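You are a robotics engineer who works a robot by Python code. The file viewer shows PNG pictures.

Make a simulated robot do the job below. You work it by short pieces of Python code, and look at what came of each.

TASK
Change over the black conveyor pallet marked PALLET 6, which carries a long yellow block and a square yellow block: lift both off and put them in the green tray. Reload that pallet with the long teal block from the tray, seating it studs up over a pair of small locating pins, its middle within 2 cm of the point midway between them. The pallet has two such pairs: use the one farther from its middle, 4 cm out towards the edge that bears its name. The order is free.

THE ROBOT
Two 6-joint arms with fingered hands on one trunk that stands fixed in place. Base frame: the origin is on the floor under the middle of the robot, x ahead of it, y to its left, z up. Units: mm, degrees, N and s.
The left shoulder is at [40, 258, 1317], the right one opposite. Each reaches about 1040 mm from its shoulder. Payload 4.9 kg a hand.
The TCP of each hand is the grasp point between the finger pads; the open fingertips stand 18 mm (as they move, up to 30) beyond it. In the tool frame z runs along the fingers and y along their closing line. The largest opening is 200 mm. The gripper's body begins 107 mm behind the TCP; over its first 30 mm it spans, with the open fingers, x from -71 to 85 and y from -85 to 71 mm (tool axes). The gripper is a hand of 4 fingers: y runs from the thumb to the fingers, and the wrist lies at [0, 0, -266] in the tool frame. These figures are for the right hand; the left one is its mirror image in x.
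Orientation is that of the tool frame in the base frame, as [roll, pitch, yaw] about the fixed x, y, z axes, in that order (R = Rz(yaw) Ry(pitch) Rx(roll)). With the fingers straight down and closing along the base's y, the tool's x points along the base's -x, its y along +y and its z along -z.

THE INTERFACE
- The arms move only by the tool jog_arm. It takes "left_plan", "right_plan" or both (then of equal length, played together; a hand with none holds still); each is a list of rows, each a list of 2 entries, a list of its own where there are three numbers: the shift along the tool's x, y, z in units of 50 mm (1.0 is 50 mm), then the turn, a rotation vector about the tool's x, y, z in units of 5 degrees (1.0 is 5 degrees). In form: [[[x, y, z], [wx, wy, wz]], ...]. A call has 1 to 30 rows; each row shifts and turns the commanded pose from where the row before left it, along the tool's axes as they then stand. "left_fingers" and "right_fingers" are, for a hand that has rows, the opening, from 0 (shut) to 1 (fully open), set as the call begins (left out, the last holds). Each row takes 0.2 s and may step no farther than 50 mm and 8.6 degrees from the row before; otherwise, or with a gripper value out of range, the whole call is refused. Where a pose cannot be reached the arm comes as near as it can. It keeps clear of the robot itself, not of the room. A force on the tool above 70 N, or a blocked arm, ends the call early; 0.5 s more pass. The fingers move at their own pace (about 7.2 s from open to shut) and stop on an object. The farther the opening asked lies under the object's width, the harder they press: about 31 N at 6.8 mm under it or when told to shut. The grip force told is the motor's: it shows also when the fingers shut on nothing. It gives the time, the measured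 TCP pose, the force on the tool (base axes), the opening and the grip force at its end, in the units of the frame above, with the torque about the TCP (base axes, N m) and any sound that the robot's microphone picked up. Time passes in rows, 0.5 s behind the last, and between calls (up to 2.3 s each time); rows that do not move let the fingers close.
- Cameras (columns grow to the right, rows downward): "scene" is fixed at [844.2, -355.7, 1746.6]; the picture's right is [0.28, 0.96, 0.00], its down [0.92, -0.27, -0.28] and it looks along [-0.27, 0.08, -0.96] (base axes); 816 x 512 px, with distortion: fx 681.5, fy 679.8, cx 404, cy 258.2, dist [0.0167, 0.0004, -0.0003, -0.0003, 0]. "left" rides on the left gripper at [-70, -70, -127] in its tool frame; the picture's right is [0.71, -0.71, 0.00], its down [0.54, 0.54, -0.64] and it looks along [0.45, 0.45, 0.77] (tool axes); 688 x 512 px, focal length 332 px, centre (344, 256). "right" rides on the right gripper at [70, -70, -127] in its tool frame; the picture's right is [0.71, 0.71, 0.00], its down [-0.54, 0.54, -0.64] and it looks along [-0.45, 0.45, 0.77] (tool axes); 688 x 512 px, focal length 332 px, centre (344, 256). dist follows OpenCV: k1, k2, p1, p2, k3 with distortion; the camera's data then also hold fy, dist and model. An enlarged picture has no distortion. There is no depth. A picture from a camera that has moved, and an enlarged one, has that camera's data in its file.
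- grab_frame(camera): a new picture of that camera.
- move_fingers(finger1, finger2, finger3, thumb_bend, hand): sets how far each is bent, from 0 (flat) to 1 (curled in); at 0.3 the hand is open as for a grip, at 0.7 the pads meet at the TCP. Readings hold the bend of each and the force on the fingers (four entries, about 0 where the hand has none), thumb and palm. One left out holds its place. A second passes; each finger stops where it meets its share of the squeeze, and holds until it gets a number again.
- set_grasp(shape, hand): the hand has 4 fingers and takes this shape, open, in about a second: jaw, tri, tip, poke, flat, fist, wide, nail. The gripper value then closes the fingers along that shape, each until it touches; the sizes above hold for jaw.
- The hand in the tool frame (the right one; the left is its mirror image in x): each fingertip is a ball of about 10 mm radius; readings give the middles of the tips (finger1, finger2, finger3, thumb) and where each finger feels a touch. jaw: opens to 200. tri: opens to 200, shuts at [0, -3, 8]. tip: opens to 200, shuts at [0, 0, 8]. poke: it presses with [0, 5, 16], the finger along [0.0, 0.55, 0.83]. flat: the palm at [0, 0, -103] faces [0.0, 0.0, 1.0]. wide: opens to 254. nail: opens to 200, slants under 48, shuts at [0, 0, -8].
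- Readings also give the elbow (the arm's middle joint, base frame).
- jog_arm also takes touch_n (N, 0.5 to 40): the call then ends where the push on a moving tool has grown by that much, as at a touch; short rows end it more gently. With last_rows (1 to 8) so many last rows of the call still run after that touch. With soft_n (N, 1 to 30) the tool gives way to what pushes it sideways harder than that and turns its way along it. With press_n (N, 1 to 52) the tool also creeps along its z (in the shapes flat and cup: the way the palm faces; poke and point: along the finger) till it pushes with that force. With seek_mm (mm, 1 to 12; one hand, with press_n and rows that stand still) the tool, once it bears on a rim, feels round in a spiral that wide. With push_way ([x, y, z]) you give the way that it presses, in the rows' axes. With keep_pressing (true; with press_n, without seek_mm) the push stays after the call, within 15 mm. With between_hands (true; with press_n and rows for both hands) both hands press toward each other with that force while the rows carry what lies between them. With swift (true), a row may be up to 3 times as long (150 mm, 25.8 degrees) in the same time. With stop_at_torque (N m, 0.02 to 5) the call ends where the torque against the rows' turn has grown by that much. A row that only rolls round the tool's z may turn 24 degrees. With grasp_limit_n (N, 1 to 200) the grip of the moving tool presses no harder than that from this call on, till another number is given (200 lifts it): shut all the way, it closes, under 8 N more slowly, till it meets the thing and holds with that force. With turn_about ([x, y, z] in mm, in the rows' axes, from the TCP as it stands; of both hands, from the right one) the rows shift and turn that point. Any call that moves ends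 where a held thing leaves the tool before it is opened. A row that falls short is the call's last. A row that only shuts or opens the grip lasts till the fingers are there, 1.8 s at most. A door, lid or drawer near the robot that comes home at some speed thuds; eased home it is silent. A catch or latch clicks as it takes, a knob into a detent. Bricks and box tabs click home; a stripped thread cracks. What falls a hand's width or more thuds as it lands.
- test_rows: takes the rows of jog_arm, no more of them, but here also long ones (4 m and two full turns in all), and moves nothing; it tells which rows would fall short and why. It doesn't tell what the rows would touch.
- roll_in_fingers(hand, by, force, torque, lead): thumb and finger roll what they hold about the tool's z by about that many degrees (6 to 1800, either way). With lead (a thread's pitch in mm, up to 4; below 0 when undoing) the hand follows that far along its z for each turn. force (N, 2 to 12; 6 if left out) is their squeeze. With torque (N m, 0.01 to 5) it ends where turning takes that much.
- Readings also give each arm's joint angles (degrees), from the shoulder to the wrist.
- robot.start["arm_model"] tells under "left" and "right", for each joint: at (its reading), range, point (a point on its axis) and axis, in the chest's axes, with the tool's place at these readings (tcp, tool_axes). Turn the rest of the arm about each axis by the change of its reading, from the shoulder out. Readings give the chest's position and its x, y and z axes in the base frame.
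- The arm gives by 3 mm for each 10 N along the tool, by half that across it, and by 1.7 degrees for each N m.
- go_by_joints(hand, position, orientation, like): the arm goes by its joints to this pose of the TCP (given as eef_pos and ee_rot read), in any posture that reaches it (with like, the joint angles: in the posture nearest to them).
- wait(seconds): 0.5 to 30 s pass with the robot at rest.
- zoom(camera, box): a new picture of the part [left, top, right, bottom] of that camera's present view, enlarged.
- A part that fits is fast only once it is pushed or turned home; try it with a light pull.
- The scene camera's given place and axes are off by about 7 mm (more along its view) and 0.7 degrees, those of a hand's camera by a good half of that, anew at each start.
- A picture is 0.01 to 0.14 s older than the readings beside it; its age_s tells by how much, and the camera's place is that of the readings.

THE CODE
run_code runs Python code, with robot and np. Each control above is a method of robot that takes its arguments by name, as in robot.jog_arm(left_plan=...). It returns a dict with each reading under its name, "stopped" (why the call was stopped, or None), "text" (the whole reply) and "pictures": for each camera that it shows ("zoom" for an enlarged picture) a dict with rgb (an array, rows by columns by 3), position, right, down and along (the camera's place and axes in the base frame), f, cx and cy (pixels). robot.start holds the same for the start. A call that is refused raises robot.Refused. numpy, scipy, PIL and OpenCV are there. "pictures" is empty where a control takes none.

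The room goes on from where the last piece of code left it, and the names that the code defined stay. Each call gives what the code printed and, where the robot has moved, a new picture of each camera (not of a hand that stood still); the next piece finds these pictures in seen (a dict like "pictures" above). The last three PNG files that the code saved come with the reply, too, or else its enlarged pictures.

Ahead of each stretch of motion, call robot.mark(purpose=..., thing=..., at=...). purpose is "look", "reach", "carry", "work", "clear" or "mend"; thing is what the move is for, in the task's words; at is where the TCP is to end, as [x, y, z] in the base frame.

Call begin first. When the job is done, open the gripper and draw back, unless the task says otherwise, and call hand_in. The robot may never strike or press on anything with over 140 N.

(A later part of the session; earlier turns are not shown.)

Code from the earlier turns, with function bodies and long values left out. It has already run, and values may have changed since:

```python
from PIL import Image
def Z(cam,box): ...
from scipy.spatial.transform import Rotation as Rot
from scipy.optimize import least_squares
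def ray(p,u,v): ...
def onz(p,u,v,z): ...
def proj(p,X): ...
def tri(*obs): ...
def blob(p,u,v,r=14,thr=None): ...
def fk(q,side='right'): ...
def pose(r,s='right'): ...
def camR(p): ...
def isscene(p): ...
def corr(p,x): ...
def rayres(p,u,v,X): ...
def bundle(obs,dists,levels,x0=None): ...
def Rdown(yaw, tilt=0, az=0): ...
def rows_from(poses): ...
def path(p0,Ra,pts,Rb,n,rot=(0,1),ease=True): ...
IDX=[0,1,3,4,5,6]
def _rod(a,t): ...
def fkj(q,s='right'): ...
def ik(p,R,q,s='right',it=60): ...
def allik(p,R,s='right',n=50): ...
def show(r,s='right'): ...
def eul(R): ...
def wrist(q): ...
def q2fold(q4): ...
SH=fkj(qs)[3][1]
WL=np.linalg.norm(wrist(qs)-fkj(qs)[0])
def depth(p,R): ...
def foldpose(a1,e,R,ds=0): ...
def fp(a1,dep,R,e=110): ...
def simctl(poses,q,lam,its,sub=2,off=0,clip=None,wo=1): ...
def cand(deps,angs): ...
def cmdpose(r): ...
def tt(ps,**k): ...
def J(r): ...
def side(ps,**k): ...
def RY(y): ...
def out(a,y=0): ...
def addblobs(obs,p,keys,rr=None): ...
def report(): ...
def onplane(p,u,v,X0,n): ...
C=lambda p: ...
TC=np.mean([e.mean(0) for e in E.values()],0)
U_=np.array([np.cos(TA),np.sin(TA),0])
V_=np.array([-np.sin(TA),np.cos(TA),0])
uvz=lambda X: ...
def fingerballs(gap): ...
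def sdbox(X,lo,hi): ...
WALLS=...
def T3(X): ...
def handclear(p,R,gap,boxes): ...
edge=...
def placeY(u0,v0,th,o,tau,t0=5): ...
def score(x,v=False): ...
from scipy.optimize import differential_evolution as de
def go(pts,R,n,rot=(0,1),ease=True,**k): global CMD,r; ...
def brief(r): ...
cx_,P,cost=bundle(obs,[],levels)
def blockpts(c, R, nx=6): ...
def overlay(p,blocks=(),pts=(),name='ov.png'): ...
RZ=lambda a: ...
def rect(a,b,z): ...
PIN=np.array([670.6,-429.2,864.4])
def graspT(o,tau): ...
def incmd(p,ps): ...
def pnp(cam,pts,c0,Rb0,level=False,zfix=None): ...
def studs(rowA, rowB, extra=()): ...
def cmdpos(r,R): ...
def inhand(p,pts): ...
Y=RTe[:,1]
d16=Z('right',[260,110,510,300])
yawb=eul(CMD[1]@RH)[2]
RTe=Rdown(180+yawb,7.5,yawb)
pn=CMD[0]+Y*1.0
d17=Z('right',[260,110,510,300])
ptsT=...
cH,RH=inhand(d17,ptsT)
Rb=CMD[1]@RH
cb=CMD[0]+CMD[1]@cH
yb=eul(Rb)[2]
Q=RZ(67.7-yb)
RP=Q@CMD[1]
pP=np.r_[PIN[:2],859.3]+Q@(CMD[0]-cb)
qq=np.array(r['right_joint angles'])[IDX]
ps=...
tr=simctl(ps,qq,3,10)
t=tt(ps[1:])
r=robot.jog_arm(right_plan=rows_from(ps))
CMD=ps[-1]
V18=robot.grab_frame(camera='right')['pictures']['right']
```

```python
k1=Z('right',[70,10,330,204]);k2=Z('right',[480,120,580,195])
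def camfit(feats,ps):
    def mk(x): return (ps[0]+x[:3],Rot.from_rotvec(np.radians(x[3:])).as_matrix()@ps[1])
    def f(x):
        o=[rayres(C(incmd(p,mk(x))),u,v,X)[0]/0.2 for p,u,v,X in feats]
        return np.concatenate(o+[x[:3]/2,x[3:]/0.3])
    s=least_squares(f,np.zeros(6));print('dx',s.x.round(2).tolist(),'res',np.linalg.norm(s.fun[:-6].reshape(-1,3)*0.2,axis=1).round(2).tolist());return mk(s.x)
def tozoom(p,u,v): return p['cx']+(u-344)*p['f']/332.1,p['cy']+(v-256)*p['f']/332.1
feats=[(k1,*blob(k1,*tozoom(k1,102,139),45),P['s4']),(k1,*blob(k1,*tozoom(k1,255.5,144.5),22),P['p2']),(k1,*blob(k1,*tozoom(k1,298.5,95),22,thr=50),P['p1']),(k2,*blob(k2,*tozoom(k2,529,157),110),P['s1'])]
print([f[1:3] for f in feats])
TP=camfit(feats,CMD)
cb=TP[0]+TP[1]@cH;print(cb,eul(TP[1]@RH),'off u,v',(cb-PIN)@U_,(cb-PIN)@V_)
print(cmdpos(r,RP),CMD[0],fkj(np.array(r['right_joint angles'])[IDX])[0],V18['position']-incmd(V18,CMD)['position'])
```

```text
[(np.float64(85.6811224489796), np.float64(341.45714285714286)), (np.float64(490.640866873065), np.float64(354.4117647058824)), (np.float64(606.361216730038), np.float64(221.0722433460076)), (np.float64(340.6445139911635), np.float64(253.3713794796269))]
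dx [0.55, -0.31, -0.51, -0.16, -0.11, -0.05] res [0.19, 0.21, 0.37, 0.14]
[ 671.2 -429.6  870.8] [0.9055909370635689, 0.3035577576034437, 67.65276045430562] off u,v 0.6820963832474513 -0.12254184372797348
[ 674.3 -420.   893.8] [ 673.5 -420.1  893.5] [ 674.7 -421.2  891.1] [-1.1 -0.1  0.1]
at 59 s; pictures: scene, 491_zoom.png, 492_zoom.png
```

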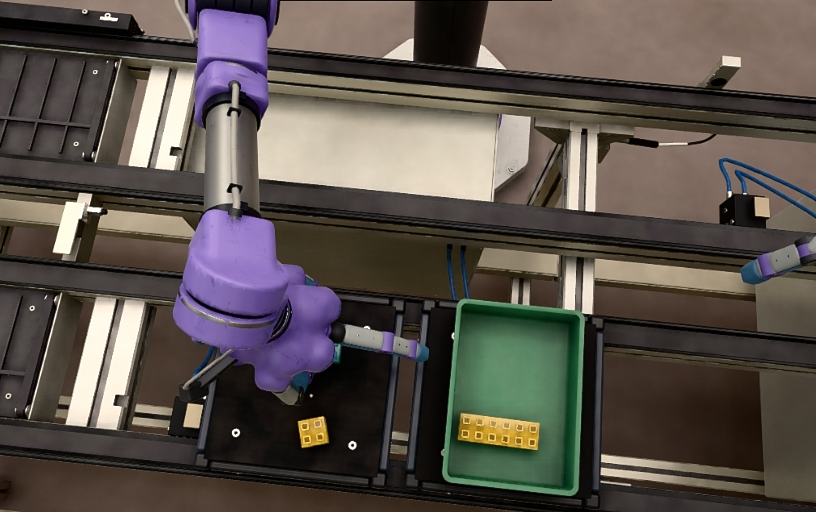

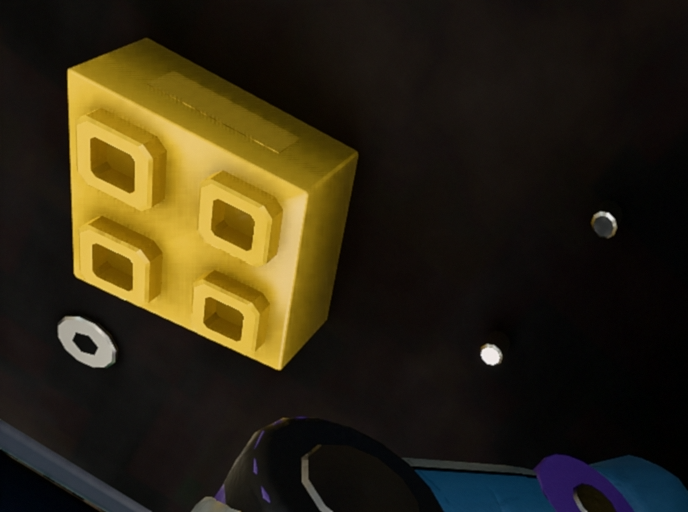

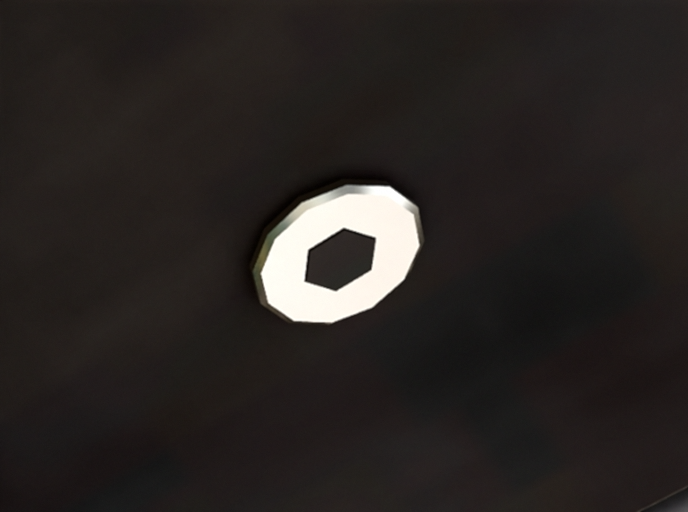

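```python
pd=pP-0.5*U_
robot.mark(purpose='carry',thing='long teal block',at=pd.tolist())
ps=[CMD]+[(pd+[0,0,h],RP) for h in (9,7,5.5,4,2.5,1,-0.5,-2)]
r=robot.jog_arm(right_plan=rows_from(ps),touch_n=4);CMD=ps[-1];brief(r)
if r['stopped']: CMD=(cmdpos(r,RP),RP)
print(CMD[0],pd)
def seat():
    global d19
    fs=[]
    for k,rad in (('s4',7),('p2',3.2),('p1',3.2),('s1',7)):
        u,v=proj(C(incmd(V18,CMD)),P[k]);z=Z('right',[int(max(u-60,0)),int(v-45),int(max(u-60,0))+120,int(v+45)])
        c=C(incmd(z,CMD));uv=proj(c,P[k]);rr=int(1.4*rad*z['f']/((P[k]-c['position'])@c['along']))
        fs.append((z,*blob(z,*uv,rr),P[k]))
    TP=camfit(fs,CMD);cb=TP[0]+TP[1]@cH;print(cb,'off u,v',(cb-PIN)@U_,(cb-PIN)@V_)
    d19=Z('right',[260,110,510,300])
    overlay(incmd(d19,TP),[blockpts(np.r_[PIN[:2],859.3],RZ(67.7))])
seat()
```

```text
{'stopped': None, 'time_s': 60.7, 'eef_pos': [674.4, -421.1, 880.3], 'ee_rot': [179.9, 7.6, -112.1], 'ft_force': [-0.6, 0.2, 1.9], 'wrist_torque': [0.02, 0.01, -0.03], 'finger_gap': 127.5, 'grasp_force': 12.1, 'bend': [0.04, 0.65, 0.11, 0.64], 'finger forces': [0.0, 12.7, 0.0, 0.0, 12.4, 0.1], 'fingertips': [[139.9, 0.5, -11.0], [-0.3, 21.7, 7.3], [-138.1, 0.5, -8.1], [0.5, -23.6, 7.2]], 'touch': [None, [-0.3, 15.5, 8.1], None, [-0.1, -18.1, 8.1]], 'joint angles': [36.9, 20.8, 0.0, 68.9, 73.6, -132.5, -114.9]}
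[ 673.  -419.9  879.5] [ 673.  -419.9  881.5]
dx [0.3, -0.21, 0.36, -0.28, -0.25, -0.08] res [0.31, 0.22, 0.67, 0.28]
[ 670.5 -429.3  857.7] off u,v -0.025303840968390657 -0.14678738705526578
at 61 s; pictures: scene, right, ov.png
```

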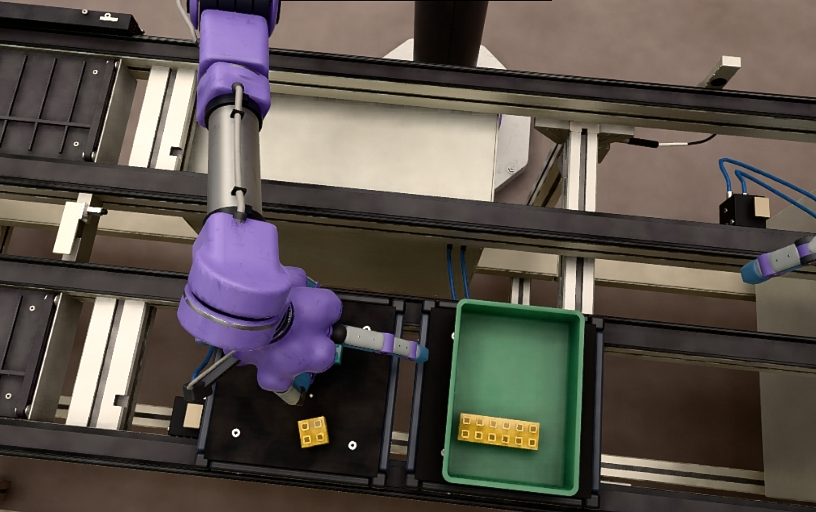

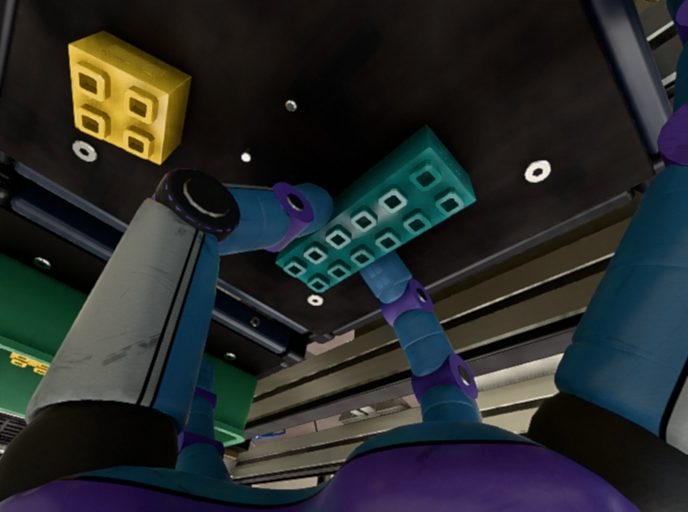

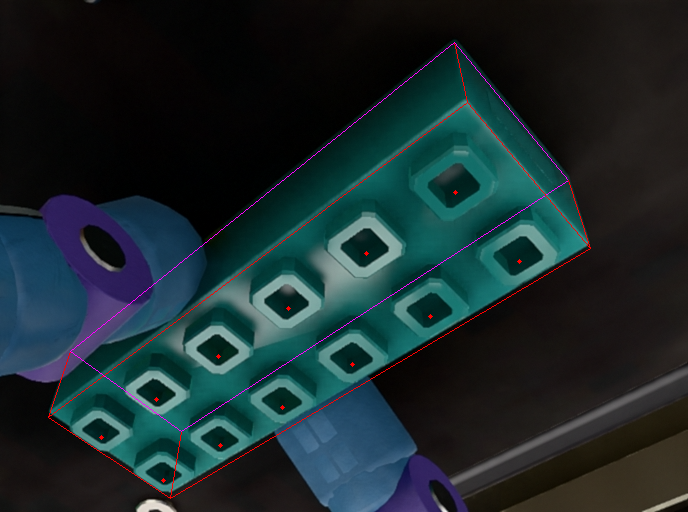

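```python
ptsS=[((-8,-8,23.6),(113,163)),((-8,8,23.6),(232,222)),((8,-8,23.6),(112,266)),((8,8,23.6),(223,320)),((-15.9,-15.9,19.1),(67,69)),((-15.9,15.9,19.1),(306,192)),((15.9,15.9,19.1),(281,370)),((15.9,-15.9,19.1),(74,275)),((-15.9,15.9,0),(358,153)),((-15.9,-15.9,0),(148,38))]
cS,RS,e=pnp(C(incmd(k1,TP)),ptsS,np.array([776.4,-444.2,859.3]),RZ(85),level=True);print(cS,eul(RS),e,(P['S_b']+P['S_c'])/2)
SC=np.array([776.3,-444.2,859.3]);RSq=Rdown(265,4,-5);pS=SC+[0,0,16]-8*RSq[:,2]
print(pS,np.array(handclear(pS,RSq,48,WALLS)[0]),np.linalg.norm(pS-RSq[:,2]*WL-SH))
robot.mark(purpose='clear',thing='long teal block',at=(pd+[0,0,36]).tolist())
r=robot.jog_arm(right_plan=[[[0,0,0],[0,0,0]]],right_fingers=0.24);brief(r)
if r['right_grasp_force']<1 and r['right_finger_gap']>42:
    robot.mark(purpose='reach',thing='square yellow block',at=pS.tolist())
    ps=[CMD]+[(pd+[0,0,h],RP) for h in (4,16,30)]
    ps+=path(*ps[-1],[pd+[0,0,62],pS+[-10,0,62],pS+[0,0,30]],RSq,9,ease=False)[1:]+[(pS+[0,0,24],RSq)]
    t=tt(ps[1:]);assert 'every' in t,t
    print([round(min(handclear(p_,R_,48,WALLS)[0])) for p_,R_ in ps])
    assert min(min(handclear(p_,R_,48,WALLS)[0]) for p_,R_ in ps)>3
    r=robot.jog_arm(right_plan=rows_from(ps));CMD=ps[-1];brief(r)
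    d20=Z('right',[230,100,480,290]);overlay(incmd(d20,CMD),[blockpts(SC,RZ(85),2)])
```

```text
[ 777.  -443.2  857.3] [0.007002306324484393, -0.006363154996464845, 85.09067057286902] 1.3289404638161852 [ 776.4 -444.3  878.4]
[ 775.7 -444.2  883.3] [ 74.1 113.6 160.2   9.2  71.8  12.7 157.7] 758.5869261918529
{'stopped': None, 'time_s': 62.0, 'eef_pos': [674.5, -421.1, 880.0], 'ee_rot': [-179.9, 7.7, -111.4], 'ft_force': [0.4, 0.5, -0.2], 'mean force': [-0.08, -0.24, 2.82], 'wrist_torque': [-0.01, 0.0, -0.02], 'finger_gap': 54.4, 'grasp_force': 14.3, 'bend': [0.0, 0.62, 0.0, 0.59], 'finger forces': [0.1, 0.0, 0.0, 0.0, 0.4, 0.0], 'fingertips': [[145.8, 1.1, -11.4], [-0.3, 31.6, 5.7], [-143.8, 0.1, -10.4], [0.2, -34.0, 6.9]], 'touch': [None, None, None, [5.9, -34.5, 18.0]], 'joint angles': [36.9, 20.8, 0.0, 68.9, 73.5, -132.5, -115.5]}
at 62 s; pictures: scene, right
```

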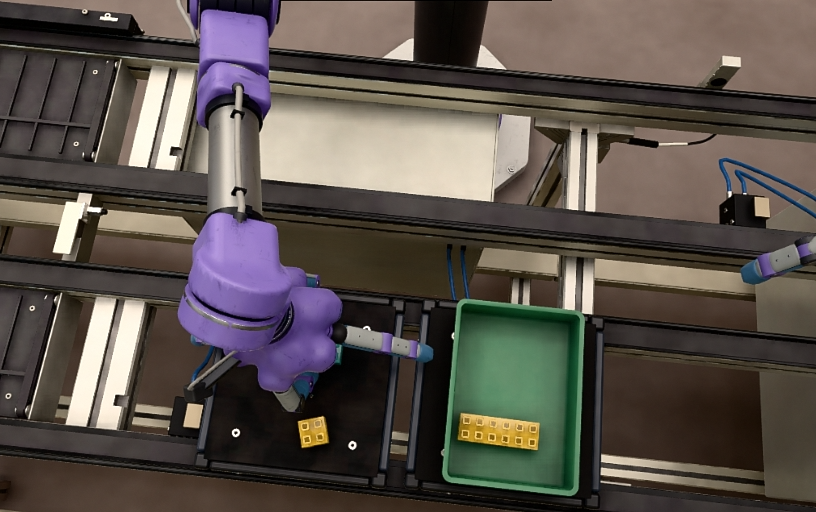

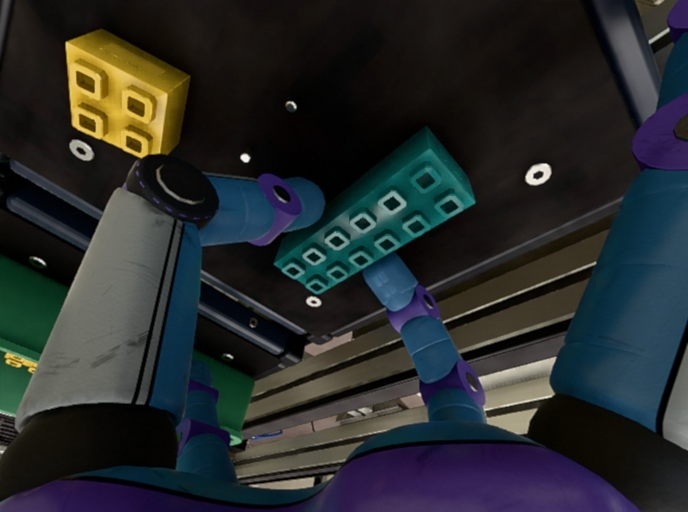

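```python
robot.mark(purpose='reach',thing='square yellow block',at=pS.tolist())
ps=[CMD]+[(pd+[0,0,h],RP) for h in (4,16,30)]
ps+=path(*ps[-1],[pd+[0,0,62],pS+[-10,0,62],pS+[0,0,30]],RSq,9,ease=False)[1:]+[(pS+[0,0,24],RSq)]
t=tt(ps[1:]);assert 'every' in t,t
print([round(min(handclear(p_,R_,48,WALLS)[0])) for p_,R_ in ps])
assert min(min(handclear(p_,R_,48,WALLS)[0]) for p_,R_ in ps)>3
r=robot.jog_arm(right_plan=rows_from(ps));CMD=ps[-1];brief(r)
d20=Z('right',[230,100,480,290]);overlay(incmd(d20,CMD),[blockpts(SC,RZ(85),2)])
```

```text
[22, 22, 24, 31, 37, 40, 40, 39, 36, 32, 27, 19, 11, 9]
{'stopped': None, 'time_s': 65.2, 'eef_pos': [776.1, -443.6, 907.6], 'ee_rot': [-175.9, 0.2, -94.8], 'ft_force': [0.1, 0.9, 0.3], 'wrist_torque': [0.0, -0.01, 0.02], 'finger_gap': 48.1, 'grasp_force': 0.1, 'bend': [0.0, 0.61, 0.0, 0.6], 'finger forces': [0.1, 0.1, 0.1, 0.0, 0.0, 0.0], 'fingertips': [[145.5, 0.2, -13.4], [-0.2, 33.2, 7.7], [-145.9, 0.3, -13.1], [-0.2, -32.7, 8.1]], 'joint angles': [59.8, 14.9, 0.0, 35.4, 44.9, -112.3, -150.6]}
at 65 s; pictures: scene, right, ov.png
```

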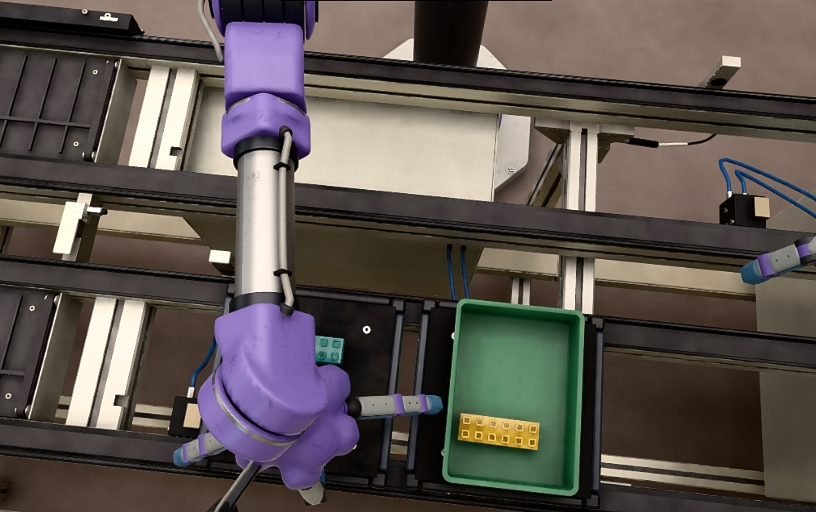

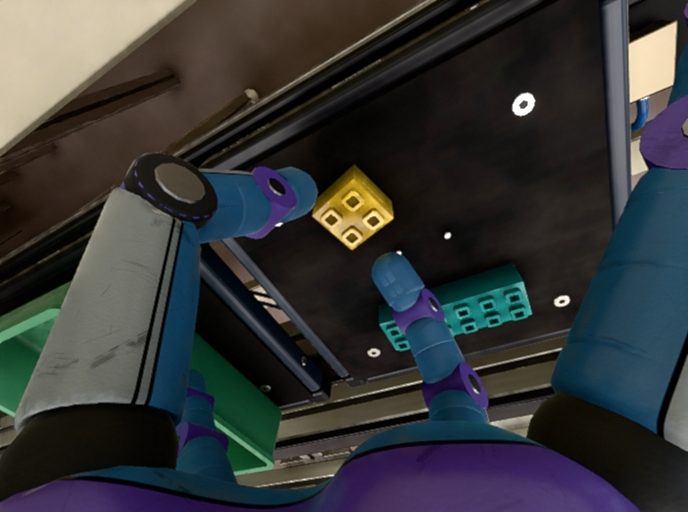

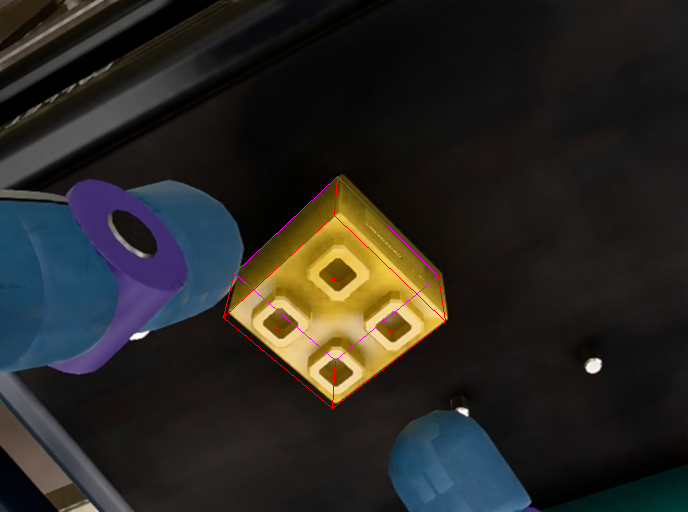

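```python
y1=Z('scene',[430,380,590,480])
go([pS+[0.5,0,-0.5]],RSq,4)
r=robot.jog_arm(right_plan=[[[0,0,0],[0,0,0]]],right_fingers=0.11,grasp_limit_n=14);brief(r)
if min(r['right_finger forces'][1],r['right_finger forces'][4])>5:
    r=robot.move_fingers(finger1=0,finger3=0,hand='right');brief(r)
PG_S=CMD
m=(y1['rgb'][...,0].astype(int)-y1['rgb'][...,2]>70)&(y1['rgb'][...,0]>140);vs,us=np.nonzero(m)
Xy=T3(np.array([onz(C(y1),u,v,890) for u,v in zip(us[::20],vs[::20])]));print(np.percentile(Xy,[0.5,99.5],axis=0))
YEL=([28,-66,871],[64,34,895])
W2=[(np.array(a)-[4,1,0],np.array(b)-[4,1,0]) for a,b in WALLS]
for u0 in (-18,-22,-26,-30):
    p_=TC+U_*u0-V_*2+[0,0,895];print(u0,p_,np.array(handclear(p_,RSq,43,W2+[YEL])[0]),np.linalg.norm(p_-RSq[:,2]*WL-SH))
```

```text
{'stopped': None, 'time_s': 66.5, 'eef_pos': [777.4, -443.5, 882.8], 'ee_rot': [-175.9, 0.2, -94.8], 'ft_force': [0.5, 0.0, 0.2], 'wrist_torque': [0.0, -0.03, 0.01], 'finger_gap': 48.1, 'grasp_force': 0.0, 'bend': [0.0, 0.61, 0.0, 0.6], 'finger forces': [0.0, 0.1, 0.1, 0.0, 0.1, 0.1], 'fingertips': [[145.5, 0.2, -13.4], [-0.2, 33.2, 7.7], [-145.9, 0.3, -13.1], [-0.2, -32.7, 8.1]], 'joint angles': [60.1, 14.7, 0.0, 31.3, 42.1, -107.0, -153.7]}
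{'stopped': None, 'time_s': 67.6, 'eef_pos': [777.5, -443.4, 882.7], 'ee_rot': [-175.9, 0.2, -94.8], 'ft_force': [0.4, -0.4, -0.2], 'mean force': [-0.1, -0.06, 0.29], 'wrist_torque': [0.01, -0.02, -0.01], 'finger_gap': 31.3, 'grasp_force': 14.4, 'bend': [0.14, 0.65, 0.13, 0.64], 'finger forces': [0.0, 11.0, 0.1, 0.0, 11.0, 0.0], 'fingertips': [[132.9, -0.1, -3.3], [0.3, 23.0, 7.1], [-133.5, 0.2, -3.8], [-0.1, -22.8, 6.9]], 'touch': [None, [0.1, 16.3, 8.5], None, [0.3, -15.3, 5.6]], 'joint angles': [60.1, 14.7, 0.0, 31.4, 42.1, -107.0, -153.7]}
{'stopped': None, 'time_s': 68.5, 'eef_pos': [777.5, -443.4, 882.8], 'ee_rot': [-175.9, 0.2, -94.8], 'ft_force': [-0.1, 0.3, -0.5], 'mean force': [-0.12, -0.17, 0.13], 'wrist_torque': [-0.01, 0.02, 0.01], 'finger_gap': 127.4, 'grasp_force': 11.1, 'bend': [0.07, 0.65, 0.1, 0.64], 'finger forces': [0.1, 11.1, 0.0, 0.0, 11.2, 0.1], 'fingertips': [[138.6, -0.1, -10.5], [0.3, 23.0, 7.1], [-137.8, -0.3, -8.8], [-0.1, -22.8, 6.9]], 'touch': [None, [0.2, 15.9, 8.0], None, [-0.9, -15.9, 5.7]], 'joint angles': [60.1, 14.7, 0.0, 31.4, 42.1, -107.0, -153.7]}
[[ 25.2 -60.6 890. ]
 [ 57.7  34.9 890. ]]
-18 [ 789.1 -193.7  895. ] [42.6  9.  28.6 31.8 58.6 44.8 48.6 -2.7] 749.6647085561743
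-22 [ 785.4 -192.2  895. ] [46.2  6.  28.6 31.8 62.  44.8 48.6  0.7] 746.1978071307375
-26 [ 781.7 -190.7  895. ] [49.8  3.  28.6 31.8 65.2 44.8 48.6  4.1] 742.7362650893176
-30 [ 778.  -189.1  895. ] [53.4  0.3 28.6 31.8 68.6 44.8 48.6  7.4] 739.2801577148792
at 69 s; pictures: scene, right, 515_zoom.png
```

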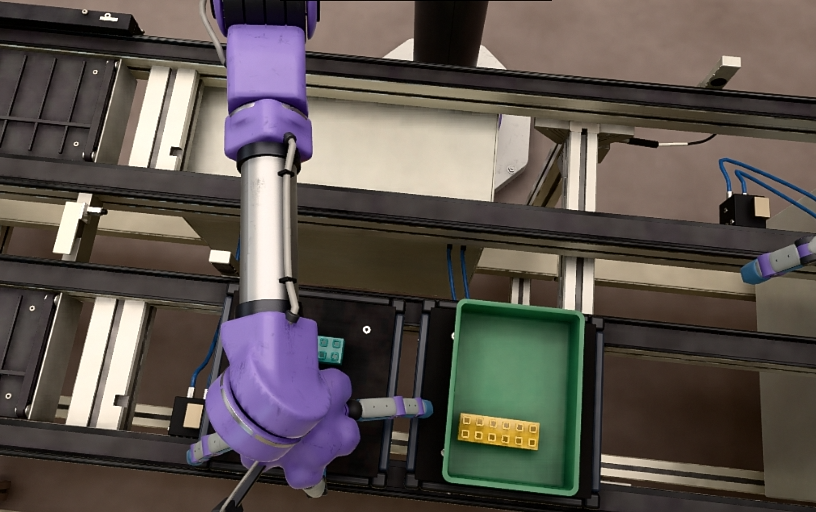

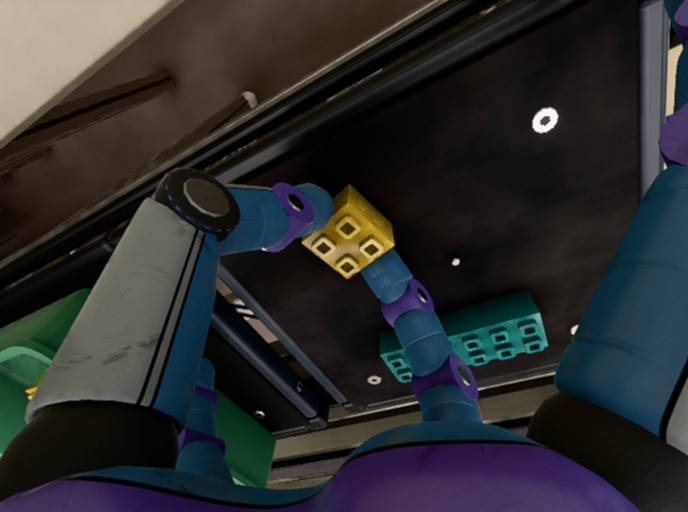

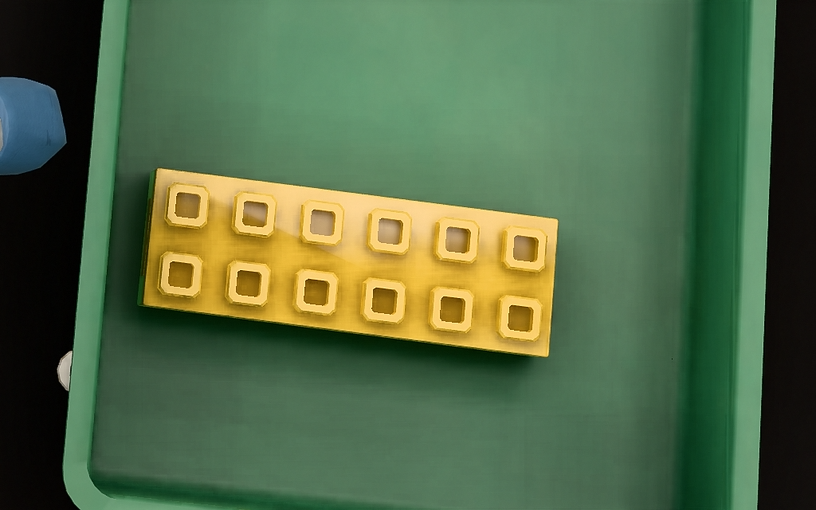

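```python
def fingerballs(gap):
    r=gap/2+10;B=[]
    ch=[(r,8,10),(r+5,5,10.5),(r+18,-14,12),(76+(r-37)*0.5,-46,14),(60,-108,14)]
    idle=[(138,-9,10.5),(123,-32,12),(99,-64,13),(60,-108,14)]
    for c,ax in ((ch,1),(idle,0)):
        c=np.array(c,float)
        for a,b in zip(c[:-1],c[1:]):
            for t in np.linspace(0,1,7):
                x=a+(b-a)*t
                for s in (1,-1):
                    p=np.array([0,0,x[1],x[2]]);p[ax]=s*x[0];B.append(p)
    return np.array(B)
YEL=([25,-62,871],[58,35,893]);W2=[(np.array(a)-[3,2,0],np.array(b)-[3,2,0]) for a,b in WALLS]
def placeS(u0,v0,dy): return TC+U_*u0+V_*v0+[0,0,895],RZ(dy)@RSq
def sc(x):
    p_,R_=placeS(*x);return min(min(handclear(p_,R_,42,W2+[YEL])[0]),772-np.linalg.norm(p_-R_[:,2]*WL-SH))
for dy in (15,10,0,-20,-40,-50,-60,-70,-80):
    s=de(lambda x:-sc([*x,dy]),[(-50,-5),(-30,30)],seed=1,maxiter=25,popsize=8,polish=False);print(dy,s.x,round(-s.fun,1),allik(*placeS(*s.x,dy),n=12)[:1])
```

```text
15 [-27.    1.3] 7.7 [array([  56.1,   -5.7,   42.1,   35.7, -115.8, -147.1])]
10 [-26.5 -11.3] 5.7 [array([  54.7,   -5. ,   44.8,   36.7, -117.5, -141.9])]
0 [-25.6  -3.4] 2.7 [array([  55.9,   -5.7,   42.5,   34.8, -116. , -132.1])]
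-20 [-25.3  12.5] 0.9 [array([  58.9,   -7.2,   36.7,   31.2, -113. , -112.3])]
-40 [-26.   14.8] 4.1 [array([  60.7,   -7.7,   33.5,   29.7, -112.2,  -92.1])]
-50 [-27.1  -6.2] 7.9 [array([  57.8,   -6.6,   38.9,   31.9, -116.5,  -81.3])]
-60 [-38.9  -0.4] 4.5 [array([  56.4,   -7.6,   41.4,   32.4, -119.2,  -69.3])]
-70 [-31.6   7.8] -2.4 [array([  60.9,   -7.8,   33.2,   30.2, -114.7,  -60.8])]
-80 [-41.6  -8.3] 3.9 [array([  56.4,   -7.2,   41.3,   33.5, -121.2,  -48.5])]
at 69 s; pictures: none, as the robot has not moved
```

```python
pE,RE=placeS(-27,0,15)
ps=[CMD]+[(CMD[0]+[0,0,h],RSq) for h in (5,16,32,50)]
ps+=path(*ps[-1],[ps[-1][0]+[0,0,42],ps[-1][0]+[0,30,34],pE+[0,-30,76],pE+[0,0,86],pE+[0,0,44]],RE,14,rot=(0.15,0.9),ease=False)[1:]+[(pE+[0,0,h],RE) for h in (28,17,12)]
tr=simctl(ps,np.array(r['right_joint angles'])[IDX],3,10);print(tr.min(0),tr.max(0))
cl=[(round(min(handclear(p_,R_,31,W2)[0])),round(min(sdbox(T3(p_+np.array([[a,b,-24] for a in (-20,0,20) for b in (-20,0,20)])),*w).min() for w in W2))) for p_,R_ in ps];print(cl)
t=tt(ps[1:]);assert 'every' in t and np.min(cl)>5,t
robot.mark(purpose='carry',thing='square yellow block',at=pE.tolist())
r=robot.jog_arm(right_plan=rows_from(ps));CMD=ps[-1];brief(r)
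assert not r['stopped']
go([pE-[0,0,4]],RE,6,ease=False,touch_n=2)
if r['stopped']: CMD=(cmdpos(r,RE),RE)
print(CMD[0])
```

```text
[  56.2   -5.8   32.9   37.1 -131.1 -152.4] [  60.5   15.    50.4   51.5 -108.7 -137.9]
[(16, 132), (16, 132), (16, 132), (16, 132), (24, 132), (36, 126), (40, 110), (45, 92), (52, 74), (62, 57), (55, 41), (43, 29), (36, 27), (33, 27), (31, 27), (34, 26), (42, 33), (48, 44), (36, 44), (27, 43), (21, 41), (18, 41)]
{'stopped': None, 'time_s': 73.1, 'eef_pos': [781.8, -187.8, 907.5], 'ee_rot': [-175.9, 0.0, -79.7], 'ft_force': [-0.3, -0.1, 0.4], 'wrist_torque': [0.0, 0.04, 0.0], 'finger_gap': 127.5, 'grasp_force': 10.9, 'bend': [0.04, 0.65, 0.08, 0.64], 'finger forces': [0.1, 11.1, 0.1, 0.0, 11.0, 0.1], 'fingertips': [[140.1, -0.2, -9.7], [0.3, 23.0, 7.1], [-139.4, -0.3, -9.0], [-0.1, -22.8, 6.9]], 'touch': [None, [0.4, 15.8, 8.1], None, [-0.3, -16.0, 6.0]], 'joint angles': [56.0, -5.6, 0.0, 43.7, 36.9, -117.7, -146.6]}
{'stopped': "stopped in row 6 (right hand): the force on the tool changed by as much as was asked; the commanded pose now lies on the row's line, as far along as the tool got", 'time_s': 74.9, 'eef_pos': [782.1, -188.8, 896.0], 'ee_rot': [-175.8, -0.1, -79.8], 'ft_force': [0.3, 0.0, 0.9], 'wrist_torque': [0.03, 0.01, -0.05], 'finger_gap': 127.5, 'grasp_force': 11.4, 'bend': [0.04, 0.65, 0.08, 0.64], 'finger forces': [0.0, 12.0, 0.1, 0.1, 11.4, 0.0], 'fingertips': [[140.1, -0.2, -9.7], [0.3, 23.0, 7.1], [-139.4, -0.3, -9.0], [-0.1, -22.8, 6.9]], 'touch': [None, [-0.6, 15.5, 8.4], None, [-0.1, -16.6, 5.5]], 'joint angles': [55.7, -5.5, 0.0, 42.5, 35.7, -115.5, -147.8], 'stopped in row 6 (right hand)': "the force on the tool changed by as much as was asked; the commanded pose now lies on the row's line, as far along as the tool got"}
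[ 781.2 -188.2  895.3]
at 75 s; pictures: scene, right
```

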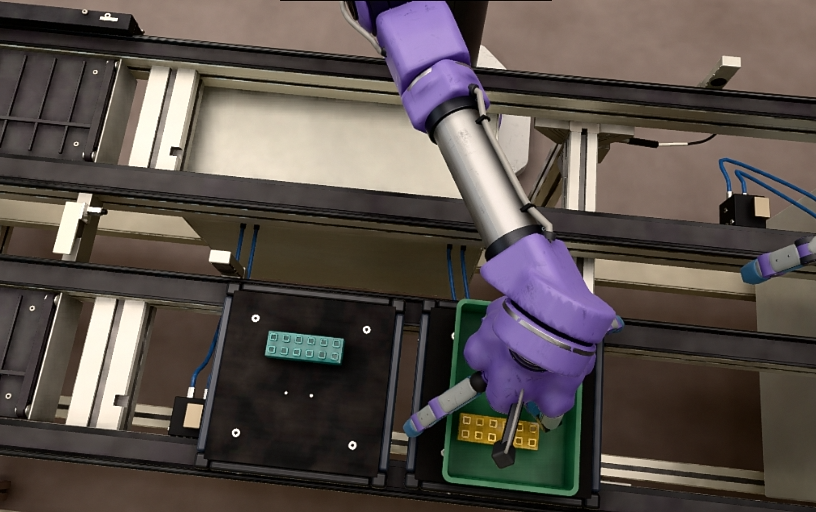

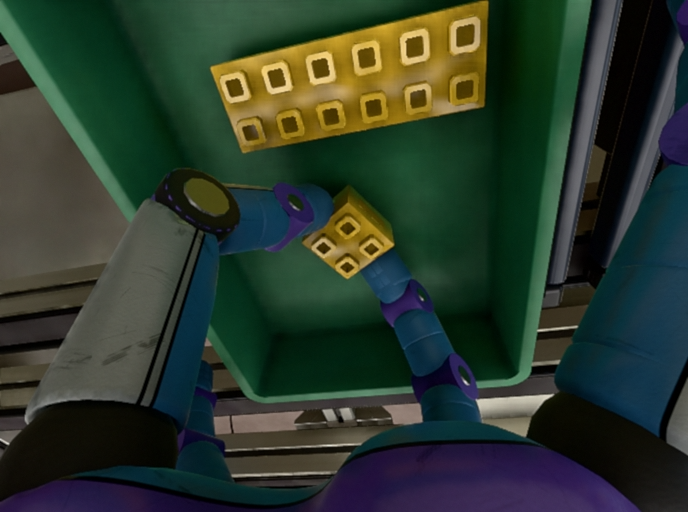

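```python
pF=np.array([700,-200,1080.]);RFin=Rdown(275,22,0)
robot.mark(purpose='clear',thing='square yellow block',at=pF.tolist())
up=path(*CMD,[CMD[0]+[0,0,55]],RE,5);back=path(*up[-1],[up[-1][0]+[0,0,60],pF],RFin,9)
t=tt(up[1:]+back[1:]);assert 'every' in t,t
r=robot.jog_arm(right_plan=[[[0,0,0],[0,0,0]]],right_fingers=0.21);brief(r)
assert max(r['right_finger forces'])<2.5
r=robot.jog_arm(right_plan=rows_from(up));CMD=up[-1];assert not r['stopped']
r=robot.jog_arm(right_plan=rows_from(back),right_fingers=1);CMD=back[-1];brief(r)
f1=Z('scene',[240,315,376,400]);overlay(f1,[blockpts(np.r_[PIN[:2],859.3],RZ(67.7))],name='final_teal.png')
f3=Z('scene',[180,270,620,510]);Image.fromarray(f3['rgb']).save('final_all.png')
```

```text
{'stopped': None, 'time_s': 76.1, 'eef_pos': [782.1, -188.6, 896.4], 'ee_rot': [-175.8, -0.1, -79.8], 'ft_force': [0.8, 0.6, 1.4], 'mean force': [0.15, -0.29, 0.95], 'wrist_torque': [0.0, 0.03, -0.05], 'finger_gap': 40.2, 'grasp_force': 0.1, 'bend': [0.04, 0.63, 0.1, 0.62], 'finger forces': [0.0, 1.2, 0.0, 0.1, 0.1, 0.0], 'fingertips': [[140.1, -0.2, -9.7], [0.1, 27.0, 7.2], [-139.4, -0.3, -9.0], [0.3, -27.7, 6.7]], 'touch': [None, [-6.0, 25.5, 17.7], None, None], 'joint angles': [55.8, -5.5, 0.0, 42.5, 35.7, -115.5, -147.7]}
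{'stopped': None, 'time_s': 79.7, 'eef_pos': [700.3, -200.8, 1079.8], 'ee_rot': [-157.7, -1.9, -85.3], 'ft_force': [0.3, -0.5, 0.5], 'wrist_torque': [0.05, -0.03, -0.01], 'finger_gap': 198.7, 'grasp_force': 0.0, 'bend': [0.0, 0.3, 0.0, 0.3], 'finger forces': [0.1, 0.0, 0.0, 0.1, 0.0, 0.1], 'fingertips': [[146.1, -0.1, -12.8], [1.0, 108.5, 7.6], [-144.4, -0.1, -11.9], [0.3, -109.9, 8.2]], 'joint angles': [40.3, -9.2, 0.0, 96.8, 54.7, -152.9, -122.1]}
at 80 s; pictures: scene, right, final_teal.png, final_all.png
```

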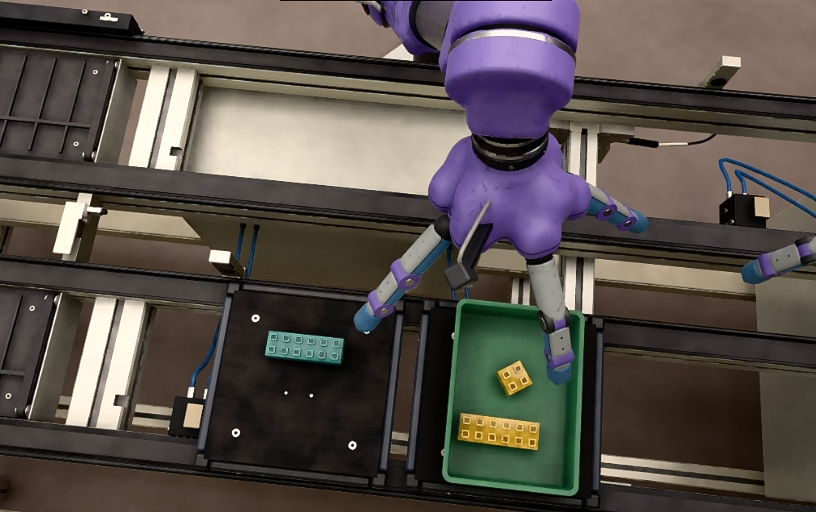

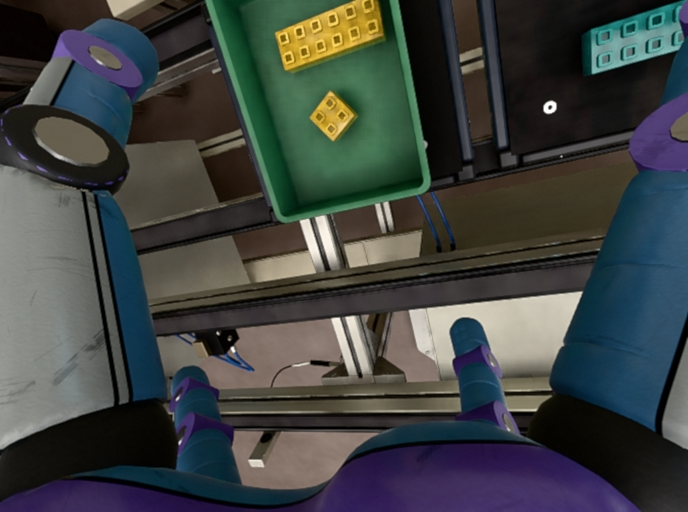

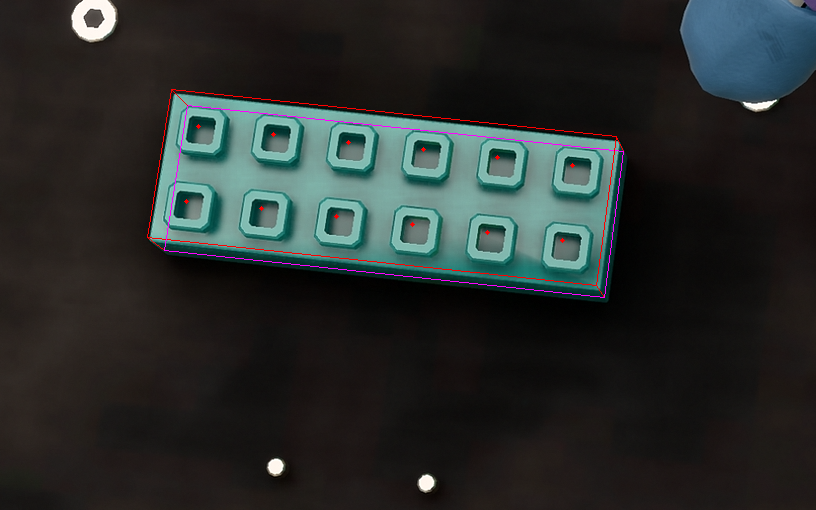

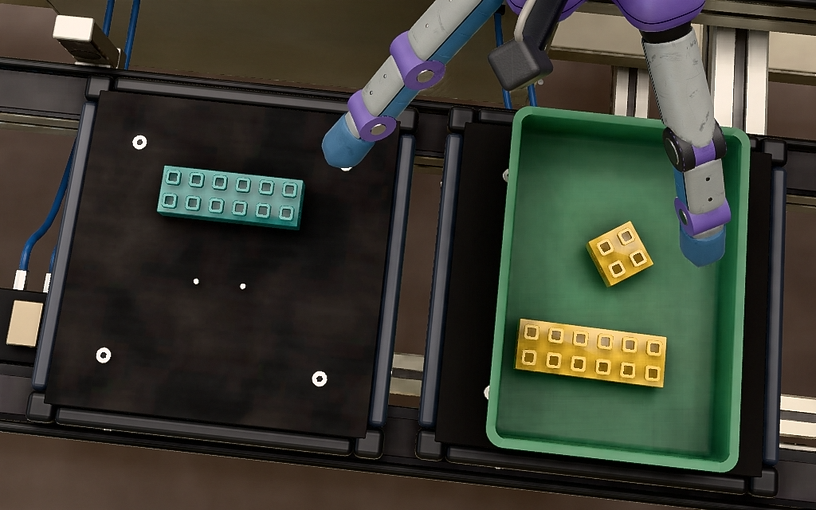

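```python
f4=Z('right',[528,0,688,120])
cT=np.mean([onz(C(f1),*uv,882.9) for uv in [(202,131),(577,172),(190,206),(567,247)]],0);print(cT,np.linalg.norm((cT-PIN)[:2]))
overlay(incmd(f4,CMD),[blockpts(np.r_[cT[:2],859.3],RZ(67.5))],[P['s2']])
```

```text
[ 672.1 -428.6  882.9] 1.6067803303120483
at 80 s; pictures: ov.png
```

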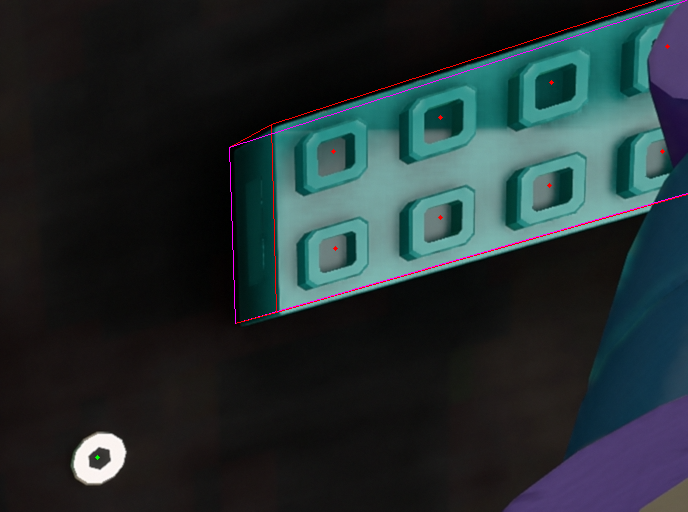

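Request:
hand_in()

```text
Handed in.
```

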